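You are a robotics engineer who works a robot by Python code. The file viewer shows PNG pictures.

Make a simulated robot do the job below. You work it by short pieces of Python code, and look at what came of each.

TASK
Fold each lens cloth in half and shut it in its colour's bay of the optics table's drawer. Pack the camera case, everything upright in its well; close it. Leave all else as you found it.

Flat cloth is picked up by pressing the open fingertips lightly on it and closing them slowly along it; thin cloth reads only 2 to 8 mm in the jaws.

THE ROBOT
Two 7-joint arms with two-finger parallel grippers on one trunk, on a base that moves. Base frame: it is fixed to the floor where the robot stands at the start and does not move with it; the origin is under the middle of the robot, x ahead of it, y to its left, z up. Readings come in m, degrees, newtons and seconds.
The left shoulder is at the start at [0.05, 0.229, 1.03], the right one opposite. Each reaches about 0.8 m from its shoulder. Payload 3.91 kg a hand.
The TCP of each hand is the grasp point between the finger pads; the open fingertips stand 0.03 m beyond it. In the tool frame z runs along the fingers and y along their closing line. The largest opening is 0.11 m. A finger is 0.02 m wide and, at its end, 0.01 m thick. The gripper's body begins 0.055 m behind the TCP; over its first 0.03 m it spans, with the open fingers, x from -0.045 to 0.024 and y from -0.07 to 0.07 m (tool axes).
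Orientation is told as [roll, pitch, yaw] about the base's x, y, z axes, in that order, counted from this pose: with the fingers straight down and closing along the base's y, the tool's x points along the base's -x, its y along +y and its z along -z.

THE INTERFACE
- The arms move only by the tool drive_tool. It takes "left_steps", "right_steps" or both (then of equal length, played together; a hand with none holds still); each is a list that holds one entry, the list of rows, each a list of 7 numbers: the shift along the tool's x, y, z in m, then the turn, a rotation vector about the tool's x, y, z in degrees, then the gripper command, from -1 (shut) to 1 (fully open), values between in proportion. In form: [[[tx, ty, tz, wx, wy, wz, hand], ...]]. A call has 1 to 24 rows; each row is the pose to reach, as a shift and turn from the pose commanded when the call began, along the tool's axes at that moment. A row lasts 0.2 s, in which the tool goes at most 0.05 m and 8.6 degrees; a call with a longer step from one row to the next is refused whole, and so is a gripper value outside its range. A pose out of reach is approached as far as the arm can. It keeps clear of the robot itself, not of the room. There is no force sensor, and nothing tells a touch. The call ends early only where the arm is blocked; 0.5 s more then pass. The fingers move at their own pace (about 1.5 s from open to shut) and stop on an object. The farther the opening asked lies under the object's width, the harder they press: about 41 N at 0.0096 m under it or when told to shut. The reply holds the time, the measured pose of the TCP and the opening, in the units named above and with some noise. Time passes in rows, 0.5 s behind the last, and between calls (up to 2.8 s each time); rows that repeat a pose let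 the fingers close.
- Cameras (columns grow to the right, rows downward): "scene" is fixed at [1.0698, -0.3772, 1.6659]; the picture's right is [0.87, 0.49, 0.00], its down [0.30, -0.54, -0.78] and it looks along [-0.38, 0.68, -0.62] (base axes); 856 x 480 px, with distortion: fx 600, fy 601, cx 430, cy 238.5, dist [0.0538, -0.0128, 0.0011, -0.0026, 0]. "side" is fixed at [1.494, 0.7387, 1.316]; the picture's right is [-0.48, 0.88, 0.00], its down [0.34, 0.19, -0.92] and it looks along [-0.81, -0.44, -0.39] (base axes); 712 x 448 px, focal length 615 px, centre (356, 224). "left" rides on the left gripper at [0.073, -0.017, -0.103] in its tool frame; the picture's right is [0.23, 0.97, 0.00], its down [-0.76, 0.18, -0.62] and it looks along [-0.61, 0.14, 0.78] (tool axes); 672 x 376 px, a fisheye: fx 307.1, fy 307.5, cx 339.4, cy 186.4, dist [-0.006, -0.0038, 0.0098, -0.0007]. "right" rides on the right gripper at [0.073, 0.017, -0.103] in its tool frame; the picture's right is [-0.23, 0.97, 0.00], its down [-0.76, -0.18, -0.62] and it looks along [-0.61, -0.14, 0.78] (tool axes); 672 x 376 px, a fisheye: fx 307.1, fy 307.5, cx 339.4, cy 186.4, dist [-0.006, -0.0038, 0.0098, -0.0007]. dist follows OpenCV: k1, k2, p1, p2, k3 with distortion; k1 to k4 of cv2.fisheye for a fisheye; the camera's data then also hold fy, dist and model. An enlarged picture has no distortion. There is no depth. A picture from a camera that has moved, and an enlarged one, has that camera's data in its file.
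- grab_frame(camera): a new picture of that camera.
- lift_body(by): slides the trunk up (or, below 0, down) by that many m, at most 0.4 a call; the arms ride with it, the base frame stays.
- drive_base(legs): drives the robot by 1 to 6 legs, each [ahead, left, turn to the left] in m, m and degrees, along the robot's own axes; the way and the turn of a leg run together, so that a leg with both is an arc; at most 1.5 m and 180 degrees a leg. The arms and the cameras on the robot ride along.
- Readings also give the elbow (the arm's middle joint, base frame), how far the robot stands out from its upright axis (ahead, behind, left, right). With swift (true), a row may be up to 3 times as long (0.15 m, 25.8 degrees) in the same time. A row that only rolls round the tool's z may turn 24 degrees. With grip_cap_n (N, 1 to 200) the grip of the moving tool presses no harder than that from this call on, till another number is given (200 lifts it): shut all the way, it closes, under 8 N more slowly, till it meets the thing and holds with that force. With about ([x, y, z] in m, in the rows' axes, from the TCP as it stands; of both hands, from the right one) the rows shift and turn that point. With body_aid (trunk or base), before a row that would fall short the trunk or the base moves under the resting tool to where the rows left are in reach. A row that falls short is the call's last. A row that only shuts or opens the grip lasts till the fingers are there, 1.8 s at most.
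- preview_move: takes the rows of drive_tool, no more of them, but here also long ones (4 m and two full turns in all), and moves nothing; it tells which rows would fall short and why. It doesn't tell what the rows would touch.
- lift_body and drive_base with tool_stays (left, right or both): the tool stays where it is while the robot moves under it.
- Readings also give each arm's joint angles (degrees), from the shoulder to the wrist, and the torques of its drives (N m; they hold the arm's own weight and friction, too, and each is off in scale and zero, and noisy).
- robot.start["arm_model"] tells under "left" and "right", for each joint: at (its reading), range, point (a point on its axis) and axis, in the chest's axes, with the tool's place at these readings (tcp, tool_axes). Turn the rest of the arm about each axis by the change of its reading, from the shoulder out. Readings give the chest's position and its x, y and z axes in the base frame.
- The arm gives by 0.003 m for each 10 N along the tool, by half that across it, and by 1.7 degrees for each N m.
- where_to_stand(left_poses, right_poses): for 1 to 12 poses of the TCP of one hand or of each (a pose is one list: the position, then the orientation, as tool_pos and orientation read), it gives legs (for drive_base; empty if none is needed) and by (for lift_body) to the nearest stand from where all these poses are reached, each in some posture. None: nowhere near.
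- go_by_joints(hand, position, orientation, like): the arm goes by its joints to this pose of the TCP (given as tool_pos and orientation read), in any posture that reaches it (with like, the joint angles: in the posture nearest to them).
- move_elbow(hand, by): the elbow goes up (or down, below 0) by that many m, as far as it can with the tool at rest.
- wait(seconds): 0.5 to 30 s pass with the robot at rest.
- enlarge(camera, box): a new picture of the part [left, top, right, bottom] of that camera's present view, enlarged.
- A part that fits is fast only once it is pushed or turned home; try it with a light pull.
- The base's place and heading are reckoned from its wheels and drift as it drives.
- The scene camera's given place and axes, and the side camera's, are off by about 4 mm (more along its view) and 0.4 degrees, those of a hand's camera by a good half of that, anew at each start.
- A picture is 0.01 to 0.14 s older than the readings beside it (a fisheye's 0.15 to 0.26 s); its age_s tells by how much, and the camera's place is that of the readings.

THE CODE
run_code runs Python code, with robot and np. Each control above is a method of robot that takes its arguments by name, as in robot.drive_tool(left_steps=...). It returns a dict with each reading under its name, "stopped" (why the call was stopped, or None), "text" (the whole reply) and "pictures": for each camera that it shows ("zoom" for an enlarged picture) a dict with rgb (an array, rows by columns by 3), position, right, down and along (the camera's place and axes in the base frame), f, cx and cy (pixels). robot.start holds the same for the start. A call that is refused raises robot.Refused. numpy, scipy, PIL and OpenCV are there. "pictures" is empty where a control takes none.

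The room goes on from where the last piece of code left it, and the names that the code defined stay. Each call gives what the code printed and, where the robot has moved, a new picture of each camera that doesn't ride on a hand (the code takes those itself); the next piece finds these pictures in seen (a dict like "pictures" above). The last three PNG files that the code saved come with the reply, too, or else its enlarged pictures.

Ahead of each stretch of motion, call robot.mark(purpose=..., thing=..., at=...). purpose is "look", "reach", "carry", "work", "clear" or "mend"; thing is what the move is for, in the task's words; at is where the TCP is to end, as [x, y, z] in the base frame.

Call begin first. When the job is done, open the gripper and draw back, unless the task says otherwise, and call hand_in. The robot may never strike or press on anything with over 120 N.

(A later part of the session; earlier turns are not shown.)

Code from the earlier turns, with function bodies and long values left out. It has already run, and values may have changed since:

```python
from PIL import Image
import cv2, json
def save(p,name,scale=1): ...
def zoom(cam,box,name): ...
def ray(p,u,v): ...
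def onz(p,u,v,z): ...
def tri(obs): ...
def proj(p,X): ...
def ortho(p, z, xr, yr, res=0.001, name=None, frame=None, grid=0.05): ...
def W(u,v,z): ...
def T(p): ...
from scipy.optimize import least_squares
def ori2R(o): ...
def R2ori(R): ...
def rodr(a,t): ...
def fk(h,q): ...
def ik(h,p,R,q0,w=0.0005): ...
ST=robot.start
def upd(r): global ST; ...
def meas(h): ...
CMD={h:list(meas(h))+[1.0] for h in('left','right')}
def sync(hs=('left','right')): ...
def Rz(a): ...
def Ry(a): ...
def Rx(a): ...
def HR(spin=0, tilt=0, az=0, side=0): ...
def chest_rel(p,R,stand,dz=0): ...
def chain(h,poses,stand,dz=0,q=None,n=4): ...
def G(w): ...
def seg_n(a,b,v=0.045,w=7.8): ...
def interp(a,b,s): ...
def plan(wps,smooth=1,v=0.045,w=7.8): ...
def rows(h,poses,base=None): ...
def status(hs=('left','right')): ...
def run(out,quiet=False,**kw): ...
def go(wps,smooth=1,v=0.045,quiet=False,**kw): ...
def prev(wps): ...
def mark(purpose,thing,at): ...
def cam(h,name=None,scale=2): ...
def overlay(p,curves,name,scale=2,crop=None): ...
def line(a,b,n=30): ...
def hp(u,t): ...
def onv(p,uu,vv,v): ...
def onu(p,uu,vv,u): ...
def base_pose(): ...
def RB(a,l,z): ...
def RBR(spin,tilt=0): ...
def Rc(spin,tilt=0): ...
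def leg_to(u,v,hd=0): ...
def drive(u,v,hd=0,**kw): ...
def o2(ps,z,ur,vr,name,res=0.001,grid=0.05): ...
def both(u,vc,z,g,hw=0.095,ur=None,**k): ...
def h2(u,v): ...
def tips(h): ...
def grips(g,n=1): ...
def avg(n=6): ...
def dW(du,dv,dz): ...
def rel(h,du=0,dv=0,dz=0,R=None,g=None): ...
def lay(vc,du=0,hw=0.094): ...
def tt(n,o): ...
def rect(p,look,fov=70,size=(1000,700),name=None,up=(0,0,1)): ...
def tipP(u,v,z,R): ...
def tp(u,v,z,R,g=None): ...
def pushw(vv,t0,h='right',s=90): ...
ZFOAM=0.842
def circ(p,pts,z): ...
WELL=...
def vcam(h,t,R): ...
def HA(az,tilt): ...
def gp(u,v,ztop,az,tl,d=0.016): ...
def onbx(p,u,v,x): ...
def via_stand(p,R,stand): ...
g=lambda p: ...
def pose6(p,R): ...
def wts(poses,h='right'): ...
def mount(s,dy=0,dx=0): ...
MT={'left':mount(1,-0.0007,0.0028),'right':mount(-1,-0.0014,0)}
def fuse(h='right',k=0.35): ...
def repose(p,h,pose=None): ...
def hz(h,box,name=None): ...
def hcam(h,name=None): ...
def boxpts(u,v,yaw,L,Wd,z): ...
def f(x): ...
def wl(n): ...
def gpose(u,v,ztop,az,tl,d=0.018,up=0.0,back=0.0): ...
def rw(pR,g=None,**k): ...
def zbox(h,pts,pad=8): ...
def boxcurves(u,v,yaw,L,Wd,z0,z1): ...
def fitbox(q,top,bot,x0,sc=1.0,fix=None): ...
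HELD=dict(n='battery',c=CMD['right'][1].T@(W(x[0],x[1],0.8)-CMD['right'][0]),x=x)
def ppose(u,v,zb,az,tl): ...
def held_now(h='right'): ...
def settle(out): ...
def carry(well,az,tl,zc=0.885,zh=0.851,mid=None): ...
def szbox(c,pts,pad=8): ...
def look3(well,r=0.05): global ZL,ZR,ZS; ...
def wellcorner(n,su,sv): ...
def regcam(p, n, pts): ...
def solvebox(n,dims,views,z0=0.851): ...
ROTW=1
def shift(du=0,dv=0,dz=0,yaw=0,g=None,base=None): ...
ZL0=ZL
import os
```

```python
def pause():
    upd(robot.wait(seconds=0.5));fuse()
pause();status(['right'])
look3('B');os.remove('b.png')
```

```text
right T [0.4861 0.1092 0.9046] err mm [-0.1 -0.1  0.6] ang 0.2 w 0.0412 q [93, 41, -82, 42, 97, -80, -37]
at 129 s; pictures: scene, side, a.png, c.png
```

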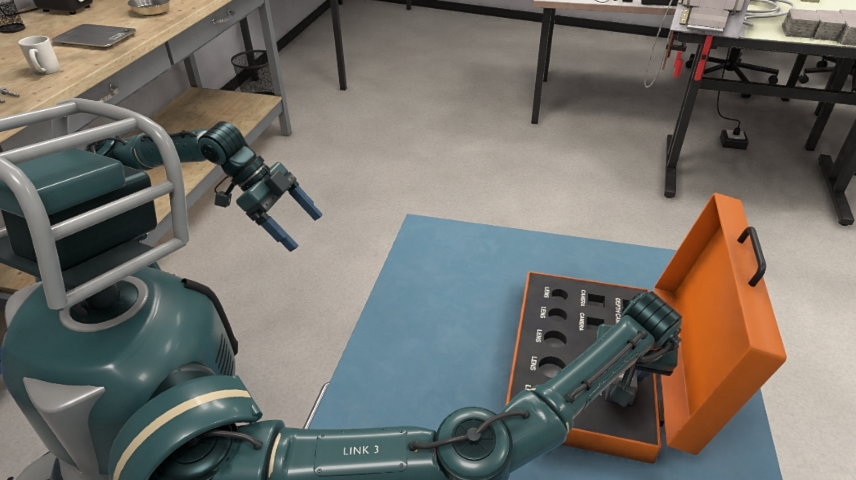

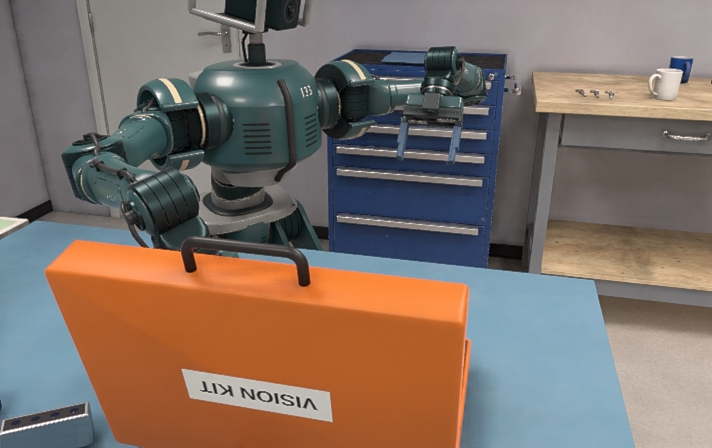

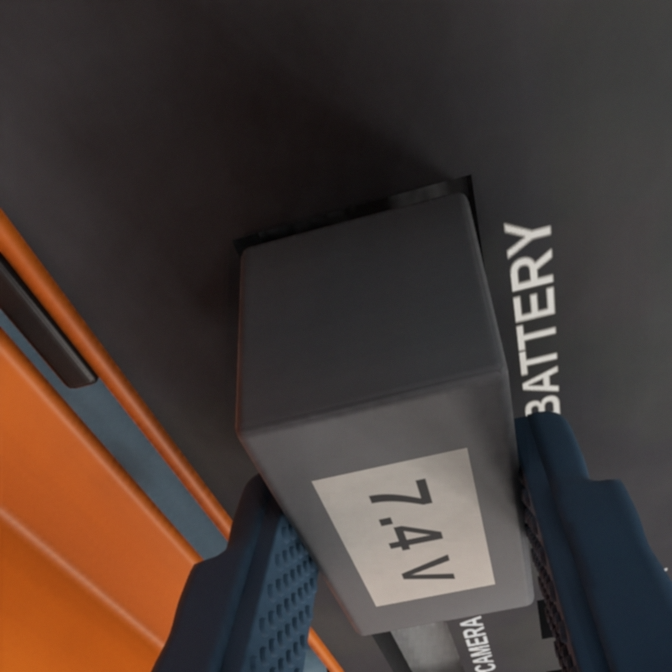

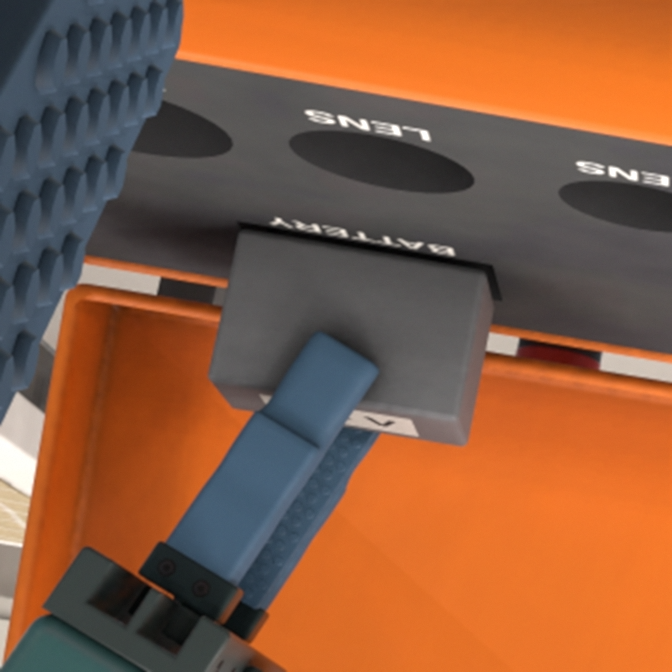

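```python
def insert(du=0,dv=0,dz=-0.022,yaw=0):
    tq=np.array(ST['right_joint torques']);z0=meas('right')[0][2]
    go([dict(right=shift(du,dv,-0.001 if abs(du)+abs(dv)>0.0012 else -0.002,yaw)),dict(right=shift(du,dv,dz,yaw),v=0.007)],smooth=0)
    print('dtq',np.array(ST['right_joint torques'])-tq,'sank %.4f'%(z0-meas('right')[0][2]))
print('well B in hand terms',held_now()); 
insert(0,0.0006,-0.022)
look3('B');os.remove('b.png')
```

```text
well B in hand terms [0.4863 0.1173 0.8463]
t 129.7 rows 4 chest [0.419, -0.1217, 1.026]
  right T [0.4865 0.1098 0.8829] err mm [ 0.3 -0.1  0.9] ang 0.2 w 0.0412 q [90, 41, -82, 43, 97, -78, -38]
dtq [-0.92  0.86 -0.01 -0.43 -0.16  0.01 -0.02] sank 0.0217
at 130 s; pictures: scene, side, a.png, c.png
```

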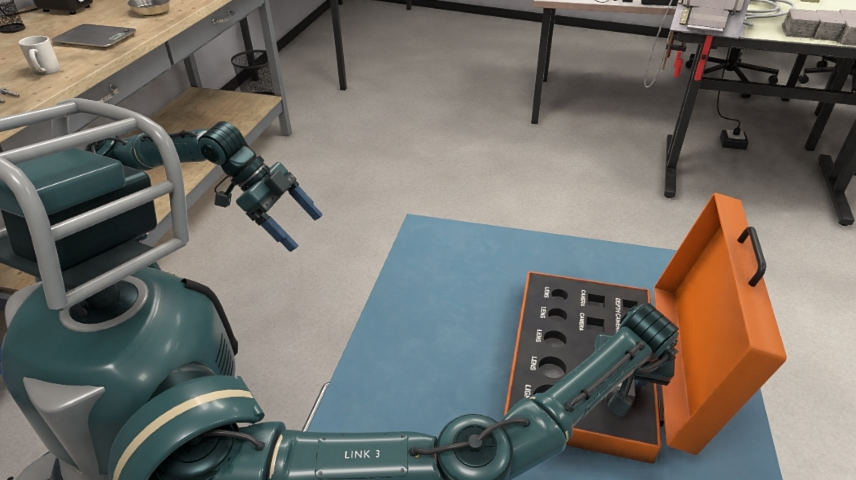

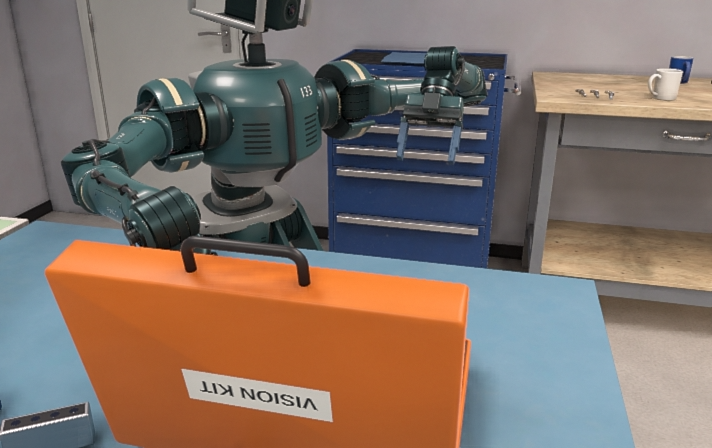

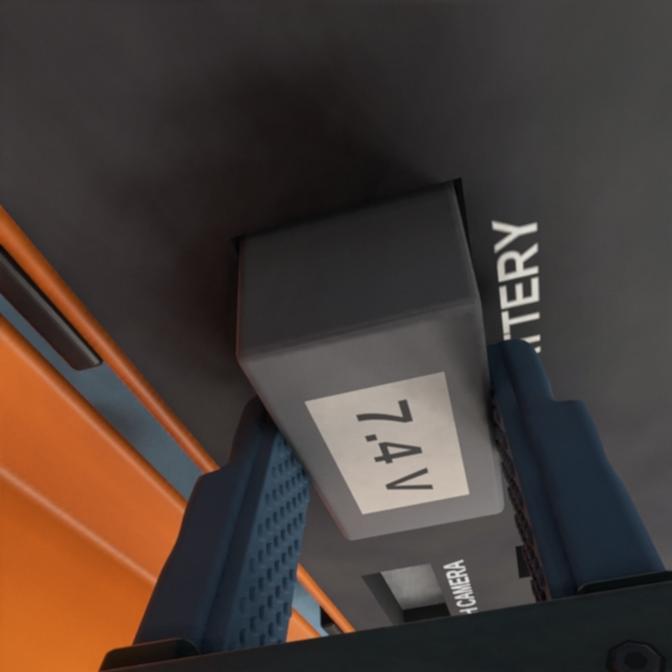

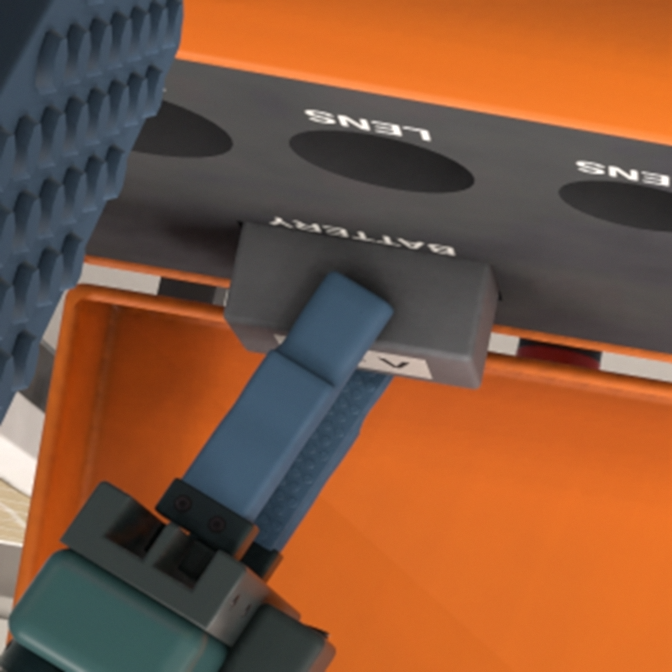

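```python
OFF=np.array([-0.0085,-0.009])
def release_to(w_open,pre,g_next,mid=None,name=None,nxt=None,zup=0.06):
    p,R=CMD['right'][:2]
    mark('clear',HELD['n'],p-0.035*R[:,2])
    up=(p-0.03*R[:,2]+dW(0,0,0.012),R)
    w1=[dict(right=(None,None,G(w_open))),rw(up,G(w_open),v=0.022)]
    m=interp([*up,0],[*pre,0],0.25);m2=interp([*up,0],[*pre,0],0.8)
    zt=max(up[0][2],pre[0][2])+0.025
    w2=[rw((np.r_[m[0][:2],zt],m[1]),G((w_open+g_next)/2)),rw((np.r_[m2[0][:2],zt-0.005],m2[1]),G(g_next)),rw(pre,G(g_next),v=0.035)]
    r=prev(w1+w2)
    if 'every row is in reach' not in r['text']: raise RuntimeError('reach')
    go(w1,smooth=0,quiet=True)
    mark('reach',nxt,pre[0]+0.04*pre[1][:,2])
    go(w2);pause()
def ring(u,v,D,z,n=48):
    a=np.linspace(0,2*np.pi,n+1);return np.array([W(u+D/2*np.cos(t),v+D/2*np.sin(t),z) for t in a])
release_to(0.056,gpose(0.568,-0.494,0.843,-25,20,d=0.016,back=0.045),0.08,nxt='light')
A=hcam('right','b.png')
cv=[ring(0.568,-0.494,0.055,0.8),ring(0.568,-0.494,0.055,0.843)]
Z=hz('right',zbox('right',np.vstack(cv),14));overlay(Z,cv,'a.png',scale=1)
```

```text
every row is in reach
t 135.0 rows 17 chest [0.4179, -0.1222, 1.0254]
  right T [ 0.5474 -0.4841  0.8974] err mm [ 0.   0.3 -0.1] ang 0.3 w 0.0801 q [92, 102, -80, 62, 73, -84, 35]
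at 135 s; pictures: scene, side, b.png, a.png
```

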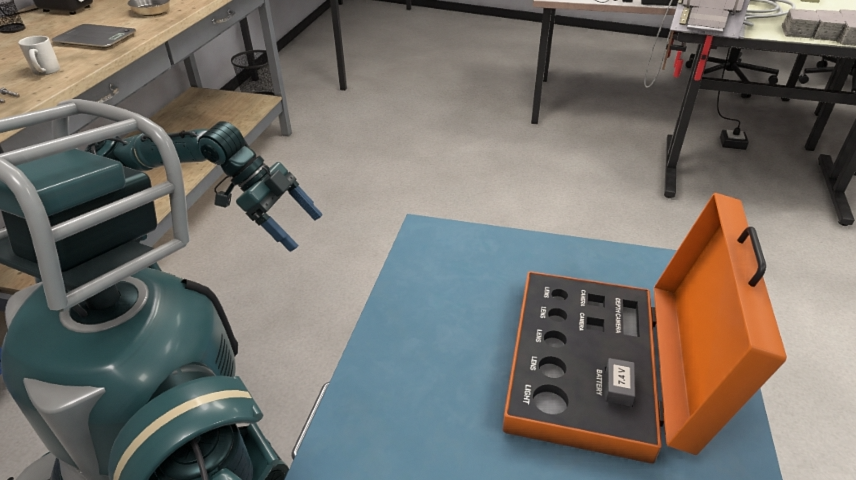

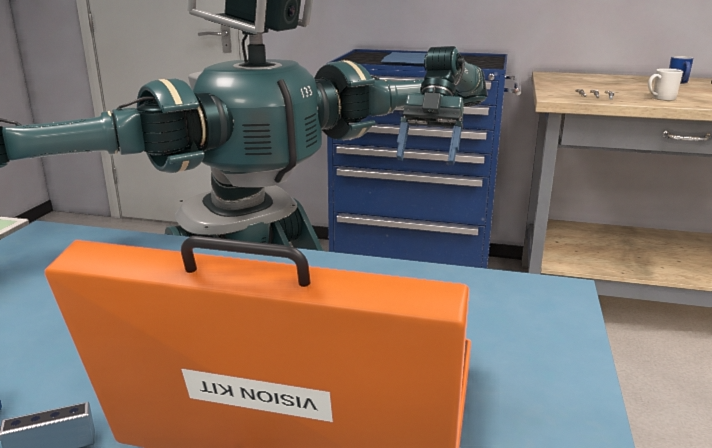

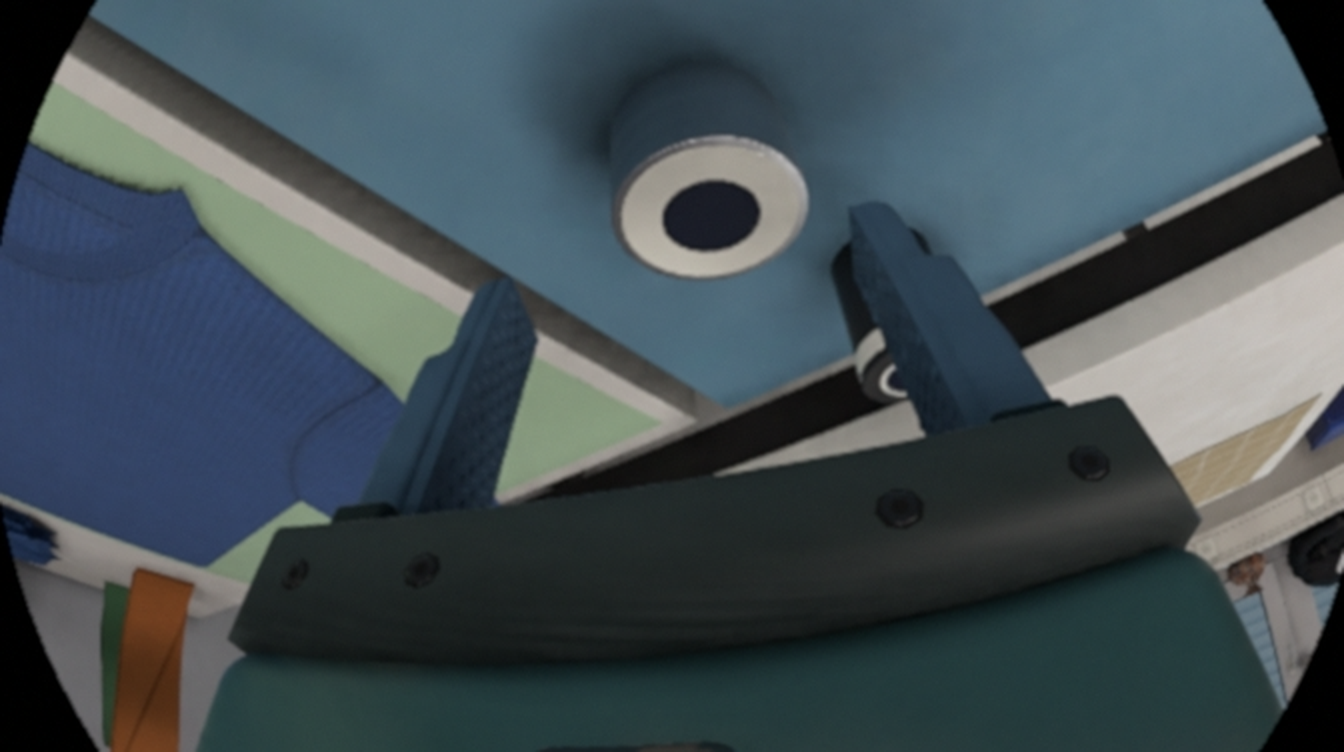

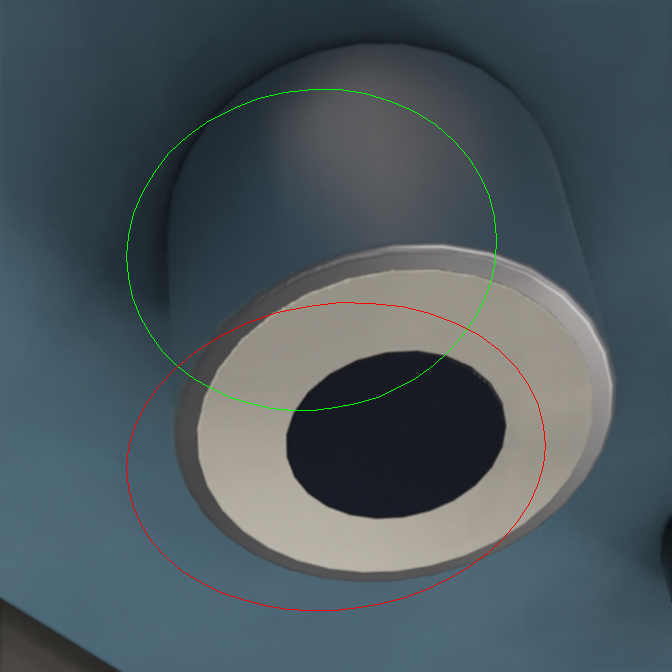

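```python
def fitcyl(q,top,bot,x0,name='a.png'):
    def f(x):
        return np.array([np.hypot(*(T(onz(q,*p,0.8+x[3]))[:2]-x[:2]))-x[2]/2 for p in top]+[np.hypot(*(T(onz(q,*p,0.8005))[:2]-x[:2]))-x[2]/2 for p in bot])*1000
    s=least_squares(f,x0,x_scale=1e-3);x=s.x;print('cyl',x,'res',s.fun.round(1))
    if name: overlay(q,[ring(*x[:3],0.8),ring(*x[:3],0.8+x[3])],name,scale=1)
    return x
x=fitcyl(Z,[(174,425),(420,243),(614,395),(370,582)],[(380,43),(250,86),(500,85),(170,205)],[0.565,-0.485,0.055,0.043])
def grab(n,x,H,az,tl,d,w_in,cap=30):
    gpz=gpose(x[0],x[1],0.8+H,az,tl,d=d);p0=CMD['right'][0];dd=gpz[0]-p0;zt=gpz[1][:,2];lat=dd-zt*(dd@zt)
    mark('reach',n,gpz[0])
    go([rw((p0+lat+0.25*zt*(dd@zt),gpz[1]),G(w_in)),rw(gpz,G(w_in),v=0.018),rw(gpz,-1)],smooth=0,grip_cap_n=cap)
    c=CMD['right'][1].T@(W(x[0],x[1],0.8)-CMD['right'][0])
    HELD.clear();HELD.update(n=n,c=c,x=x,az=az,tl=tl,H=H)
def carry(well,az,zc=0.885,zh=0.849,mid=None):
    tl=HELD['tl'];p=held_now();a0=HELD['az'];w=wl(well)
    d=np.array(w)-p[:2];dn=d/np.linalg.norm(d)
    wps=[rw(ppose(p[0],p[1],0.83,a0,tl),v=0.03),rw(ppose(*(p[:2]+0.02*dn),zc,a0+(az-a0)*0.1,tl))]
    if mid is not None: wps.append(rw(ppose(*mid,zc+0.005,(a0+az)/2,tl)))
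    wps+=[rw(ppose(*(w-0.008*dn),zc-0.003,az,tl)),rw(ppose(*w,zh,az,tl),v=0.018)]
    r=prev(wps)
    if 'every row is in reach' not in r['text']: raise RuntimeError('reach')
    mark('carry',HELD['n'],ppose(*w,0.822,az,tl)[0])
    run(plan(wps));pause()
if 0.05<x[2]<0.06:
    grab('light',x,x[3],-25,20,0.014,0.075)
```

```text
cyl [ 0.5688 -0.4851  0.0571  0.0411] res [-0.1  0.1 -0.1  0.1  0.1 -0.1 -0.1  0. ]
t 137.5 rows 4 chest [0.4178, -0.1222, 1.0254]
  right T [ 0.5614 -0.4795  0.8551] err mm [-0.3  2.4 -0.2] ang 0.1 w 0.0546 q [89, 100, -88, 59, 78, -75, 36]
at 138 s; pictures: scene, side, a.png
```

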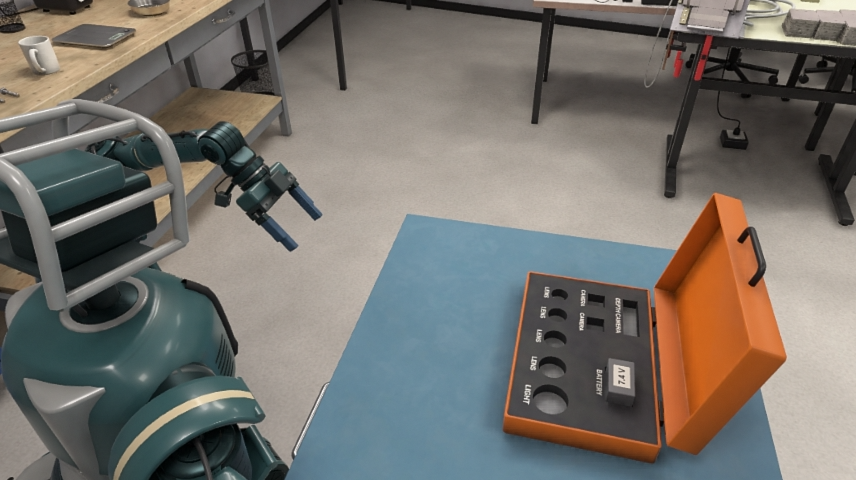

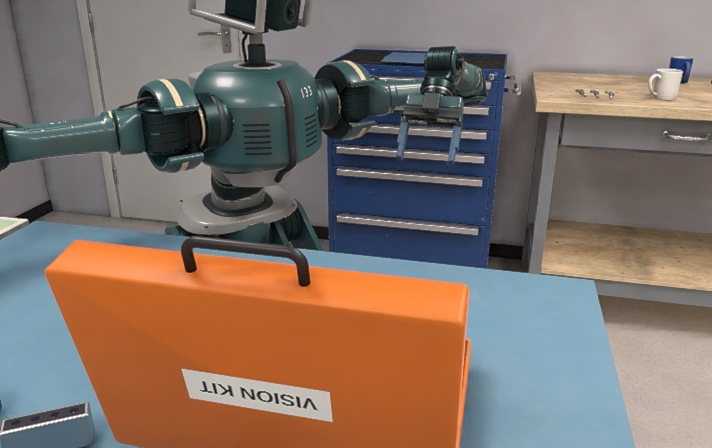

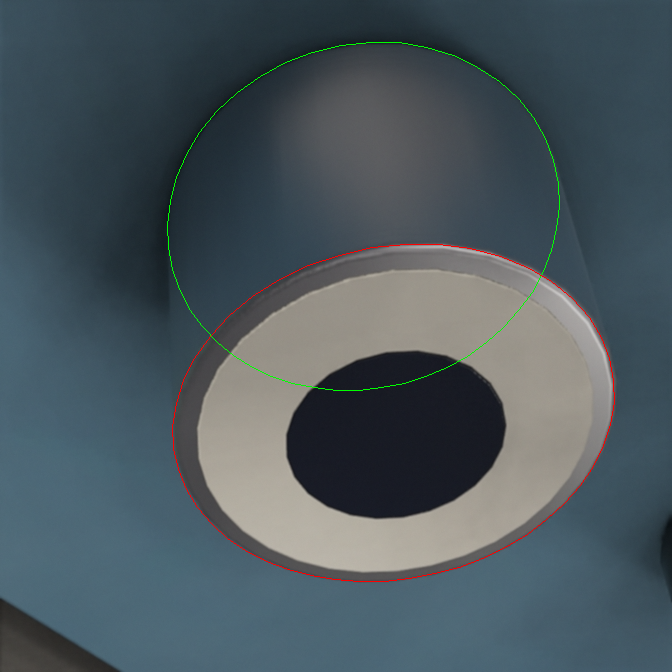

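```python
MT['right']['pos']=MT['right']['pos']+0.005*MT['right']['along']
x=fitcyl(repose(Z,'right',(Z['position']-np.c_[Z['right'],Z['down'],Z['along']]@np.c_[MT['right']['right'],MT['right']['down'],MT['right']['along']].T@(MT['right']['pos']-0.005*MT['right']['along']),np.c_[Z['right'],Z['down'],Z['along']]@np.c_[MT['right']['right'],MT['right']['down'],MT['right']['along']].T)),[(174,425),(420,243),(614,395),(370,582)],[(380,43),(250,86),(500,85),(170,205)],x,None)
_plan=plan
def plan_l(wps,**k):
    wps=[dict(w,left=(None,None,1.0)) for w in wps];return _plan(wps,**k)
plan=plan_l
try: carry('LI',45)
finally: plan=_plan
look3('LI',0.04)
```

```text
cyl [ 0.5705 -0.4866  0.0562  0.0405] res [-0.1  0.1 -0.1  0.1  0.1 -0.1 -0.1  0. ]
every row is in reach
t 141.5 rows 18 chest [0.4184, -0.1219, 1.026]
  left T [-0.1289  0.2486  0.9909] err mm [ 0.  -0.3 -0.1] ang 0.0 w 0.11 q [93, 74, -67, 134, 104, -68, 8]
  right T [0.3724 0.0606 0.9016] err mm [-0.2  0.8 -2.7] ang 0.3 w 0.0546 q [88, 58, -78, 96, 77, -86, 43]
at 142 s; pictures: scene, side, a.png, b.png, c.png
```

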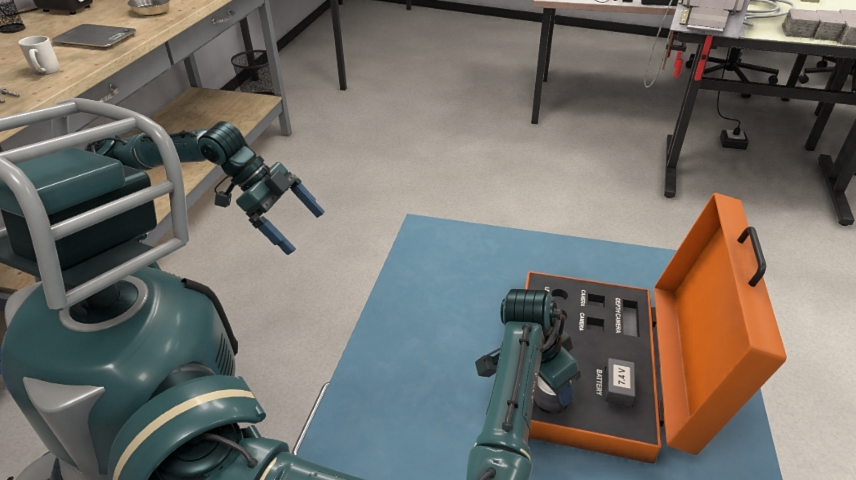

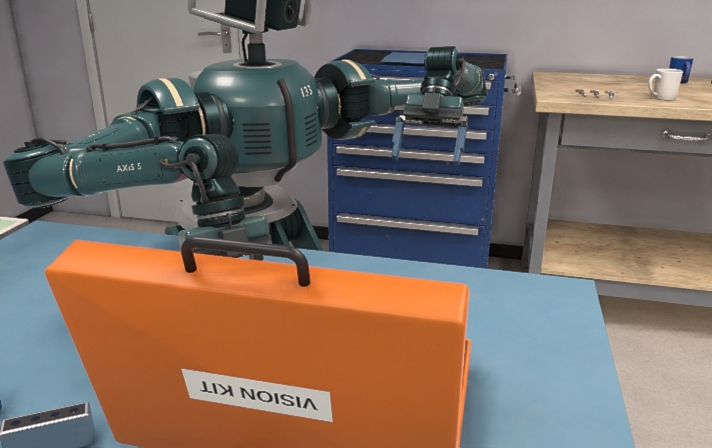

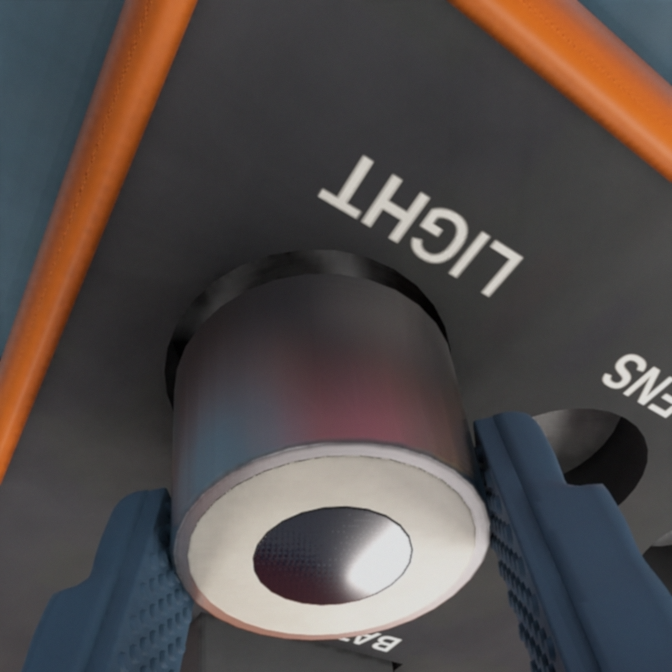

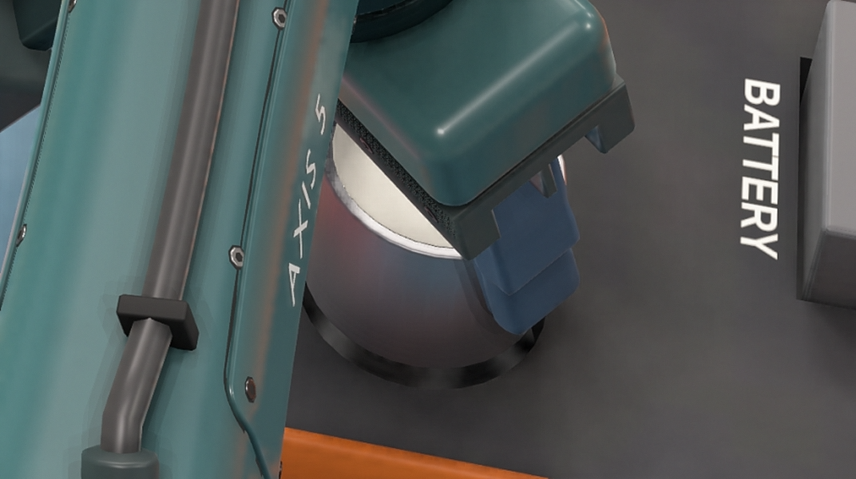

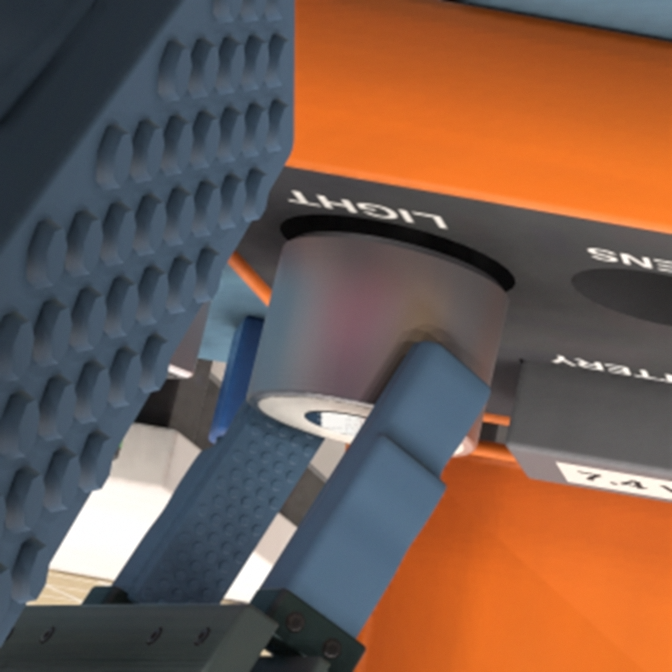

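```python
def solvecyl(n,D,views,z0=0.847):
    Dw=WELL[n][2];cs=[]
    for p,wp,_ in views:
        P=np.array([T(onz(p,*uv,ZFOAM))[:2] for uv in wp]);o=T(p['position'])[:2];c0=P.mean(0)+(P.mean(0)-o)/np.linalg.norm(P.mean(0)-o)*Dw*0.3
        s=least_squares(lambda c:(np.linalg.norm(P-c,axis=1)-Dw/2)*1000,c0,x_scale=1e-3);cs.append(s.x);print('  well shift',((s.x-np.array(WELL[n][:2]))*1000).round(1),s.fun.round(1))
    def f(x):
        r=[]
        for (p,_,ip),c in zip(views,cs):
            C=proj(p,ring(*(c+x[:2]),D,x[2],180));k=np.linalg.norm(W(*c,x[2])-p['position'])/p['f']*1000
            for uv in ip:
                r.append(cv2.pointPolygonTest((C*10).astype(np.float32),(uv[0]*10.,uv[1]*10.),True)/10*k)
        return np.array(r+[(x[2]-z0)*150])
    s=least_squares(f,[0,0,z0],x_scale=1e-3,diff_step=None,jac=lambda x:np.array([(f(x+e)-f(x-e))/2e-4 for e in np.eye(3)*1e-4]).T)
    print('offset mm',(s.x[:2]*1000).round(1),'z %.4f'%s.x[2],'res',s.fun.round(1),'held',held_now());return s.x
xs=solvecyl('LI',0.0555,[(ZR,[(164,365),(200,295),(316,250),(400,273),(445,322)],[(180,360),(215,310),(320,273),(400,293),(445,335)]),
 (ZS,[(304,312),(350,362),(440,389),(510,372),(545,325)],[(312,295),(360,348),(440,369),(500,354)]),
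 (ZL,[(280,230),(330,216),(420,231),(490,262),(516,287)],[(285,244),(330,231),(420,246),(490,278),(509,297)])])
if np.abs(xs[:2]).max()<0.002:
    insert(-xs[0],-xs[1],0.8215-xs[2]);print(held_now())
    pause();look3('LI',0.04);os.remove('b.png')
```

```text
well shift [-5.5 -7.5] [ 0.7 -0.1 -0.3 -0.   0.7]
  well shift [ 0.1 -0.3] [ 0.5 -0.  -0.4  0.2  0.3]
  well shift [ 5.5 -8.7] [ 0.2  0.2  0.7 -1.3  1.3]
offset mm [-0.4  1.2] z 0.8460 res [-0.7 -0.1  0.6  0.5 -0.6  0.1 -0.1  0.4  0.4 -0.6 -0.6 -0.6  0.4 -0.5 -0.1] held [0.3779 0.0653 0.8481]
t 143.5 rows 5 chest [0.4177, -0.1222, 1.0239]
  right T [0.3721 0.0606 0.8808] err mm [-0.9  1.8  1.9] ang 0.3 w 0.0546 q [88, 59, -82, 96, 76, -83, 43]
dtq [-0.77 -0.26  0.19 -0.3  -0.1   0.1  -0.04] sank 0.0210
[0.3783 0.0642 0.8236]
at 144 s; pictures: scene, side, a.png, c.png
```

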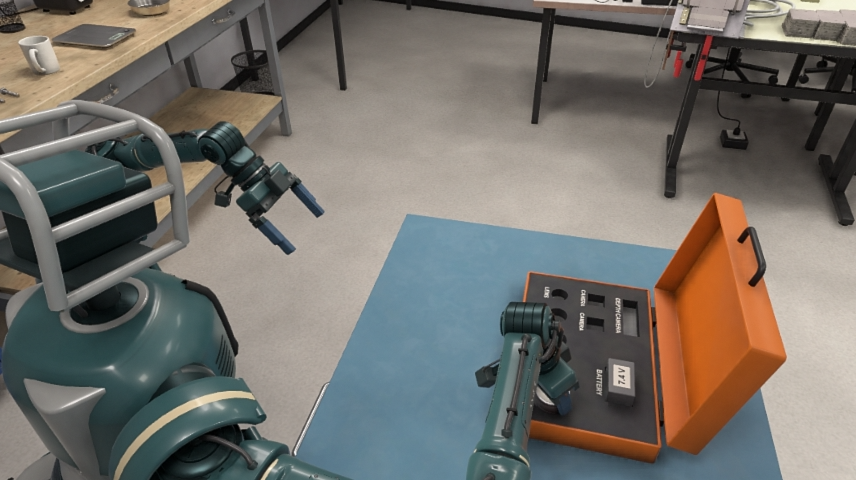

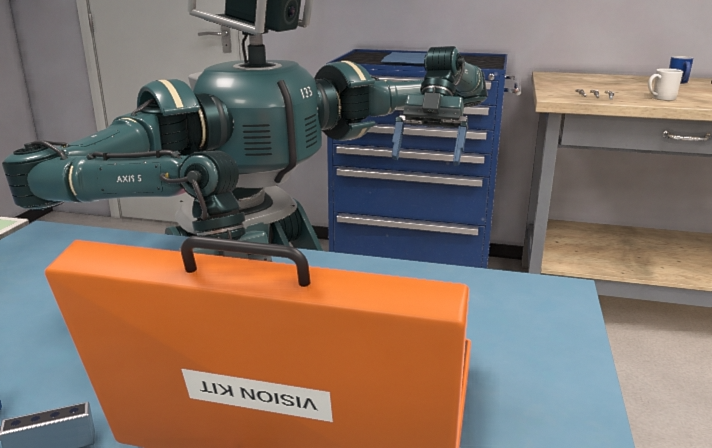

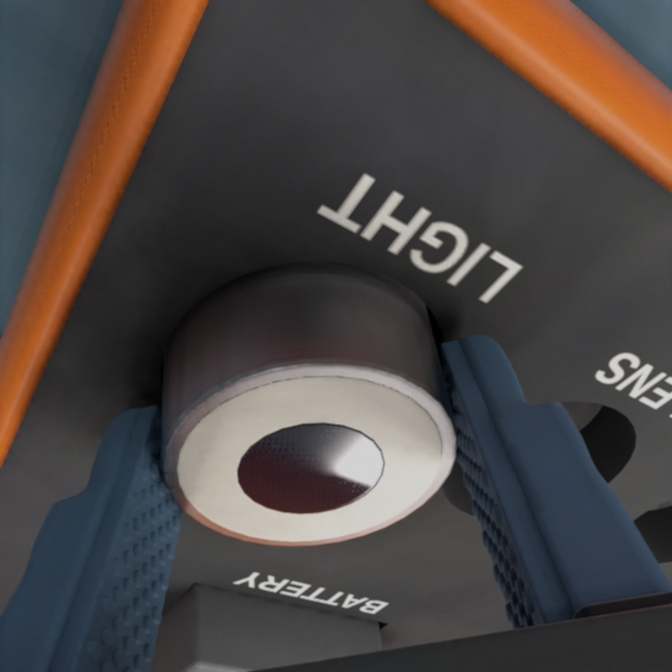

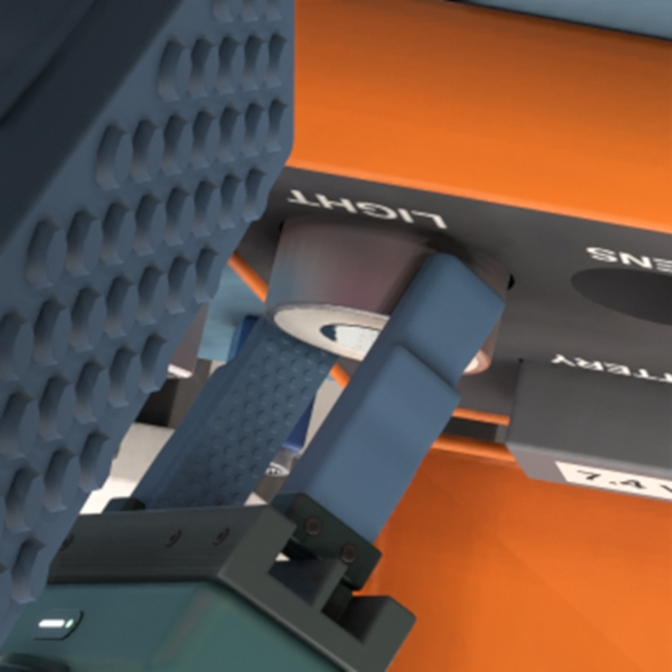

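```python
OFF=np.array([-0.0085,-0.0098])
release_to(0.07,gpose(0.668,-0.459,0.86,-17,35,d=0.02,back=0.055),0.07,nxt='lens')
A=hcam('right','b.png')
cv=[ring(0.668,-0.459,0.036,0.8),ring(0.668,-0.459,0.036,0.86)]
Z=hz('right',zbox('right',np.vstack(cv),18));overlay(Z,cv,'a.png',scale=1)
```

```text
every row is in reach
t 148.7 rows 15 chest [0.4176, -0.1222, 1.0209]
  right T [ 0.6308 -0.447   0.9101] err mm [ 2.7 -0.2  0.5] ang 0.2 w 0.0696 q [83, 93, -74, 54, 68, -67, 31]
at 149 s; pictures: scene, side, b.png, a.png
```

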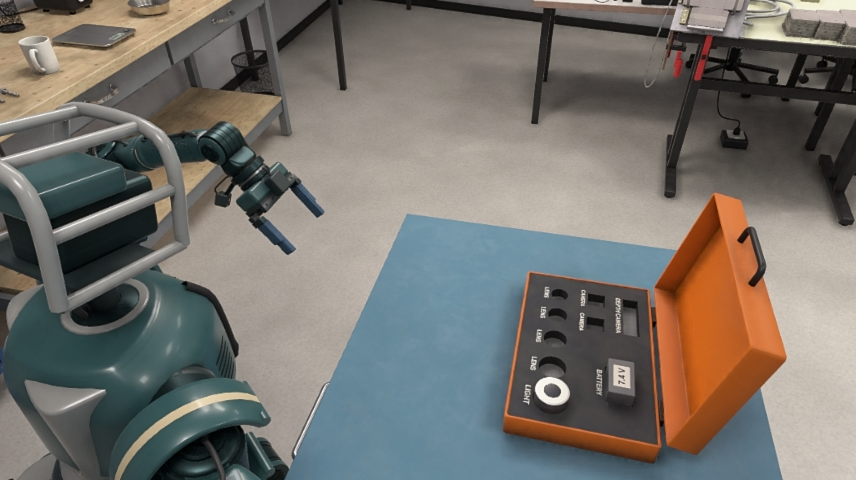

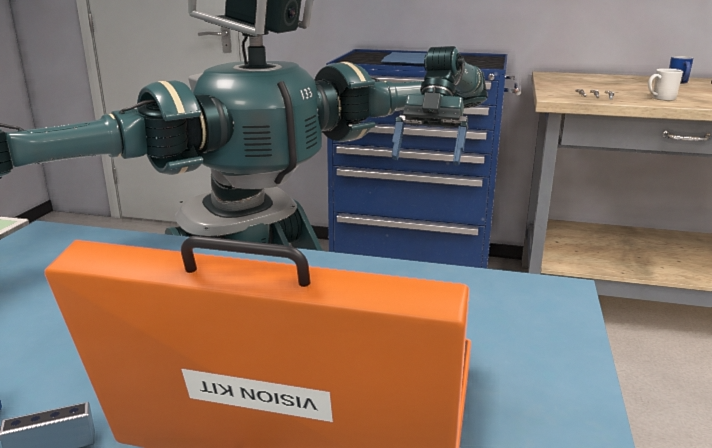

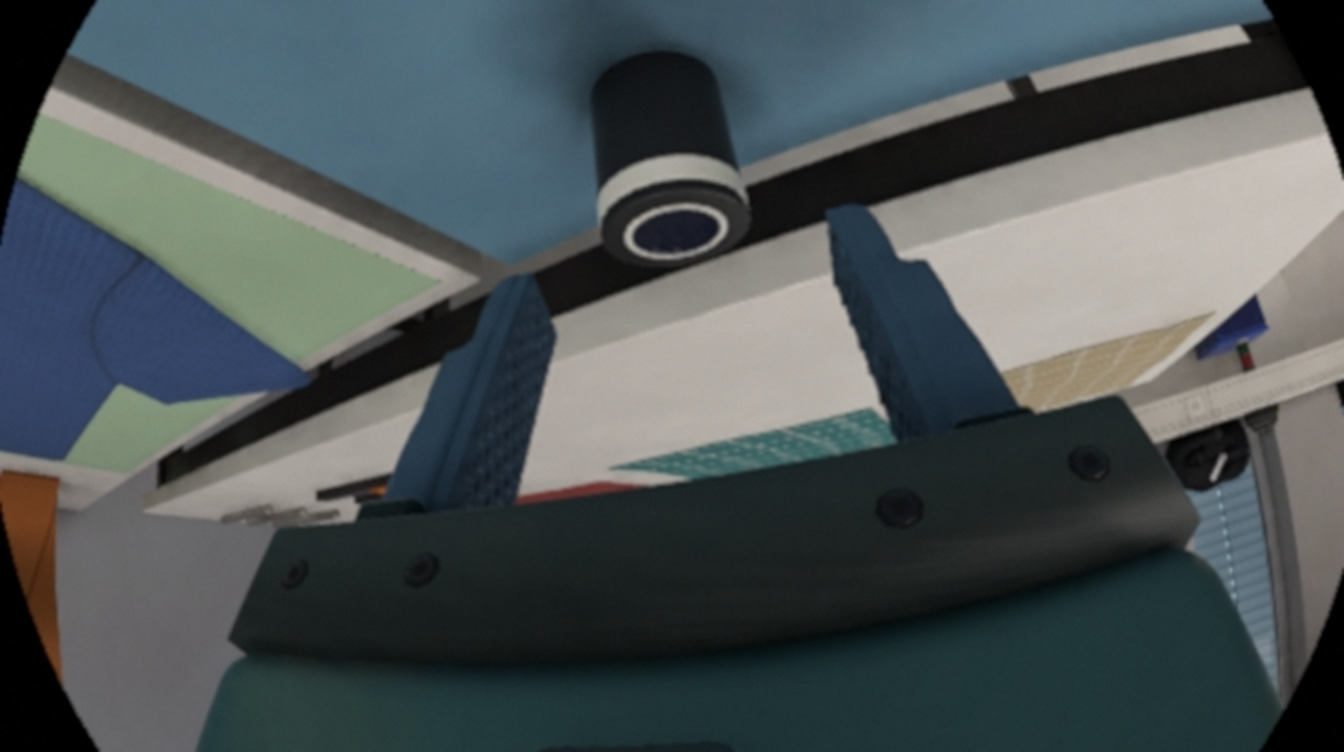

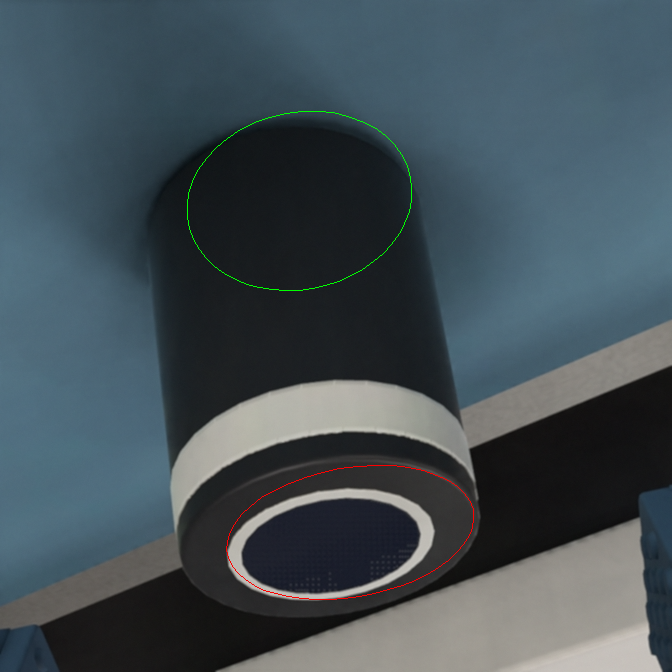

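```python
x=fitcyl(Z,[(179,555),(320,617),(480,515),(350,455),(420,590)],[(147,225),(200,150),(295,122),(380,146),(414,195)],[0.67,-0.462,0.044,0.06])
r=prev([rw(gpose(x[0],x[1],0.8+x[3],-17,35,d=0.022))])
if 0.03<x[2]<0.05 and 'every' in r['text']:
    grab('white-ringed lens',x,x[3],-17,35,0.022,0.064)
```

```text
cyl [ 0.6718 -0.4642  0.0452  0.0575] res [-0.1  0.   0.2  0.3  0.2 -0.1  0.1  0.  -0.  -0.6]
every row is in reach
t 151.2 rows 5 chest [0.4177, -0.1221, 1.0209]
  right T [ 0.6617 -0.4603  0.862 ] err mm [-1.   1.1  2. ] ang 0.3 w 0.0441 q [79, 84, -76, 34, 75, -57, 21]
at 151 s; pictures: scene, side, a.png
```

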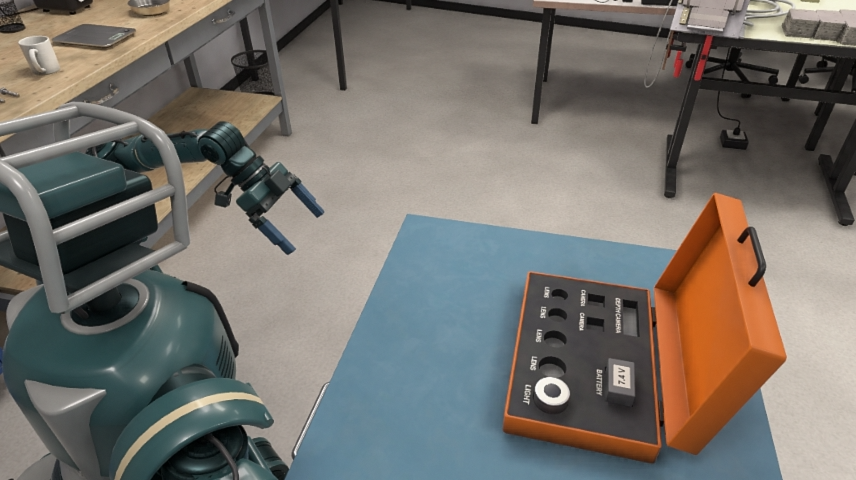

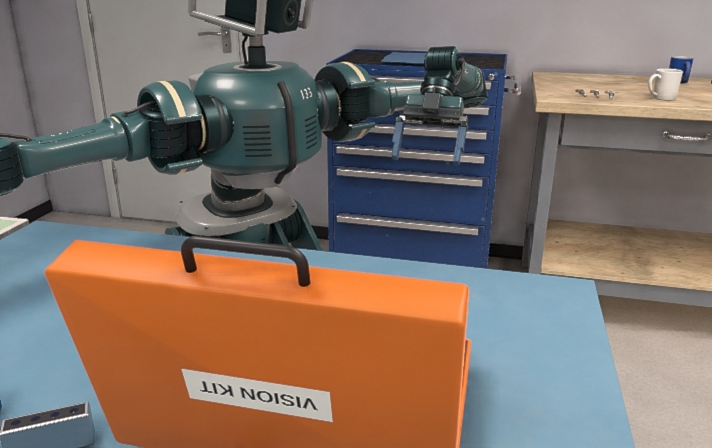

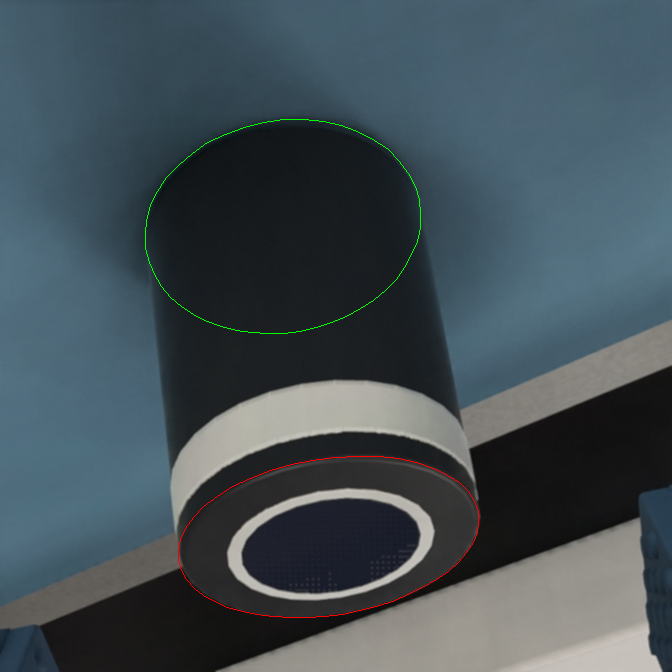

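```python
carry('L4',65,zc=0.892)
def enh(name,gam=0.6):
    im=np.array(Image.open(name)).astype(np.float32)/255;Image.fromarray((np.clip(im**gam*1.1,0,1)*255).astype(np.uint8)).save(name)
look3('L4',0.035);enh('a.png');enh('b.png');enh('c.png')
```

```text
every row is in reach
t 155.6 rows 20 chest [0.4156, -0.1228, 1.023]
  right T [0.3716 0.1232 0.9097] err mm [-0.1 -0.5  0.7] ang 0.2 w 0.0439 q [85, 57, -76, 95, 74, -68, 25]
at 156 s; pictures: scene, side, a.png, b.png, c.png
```

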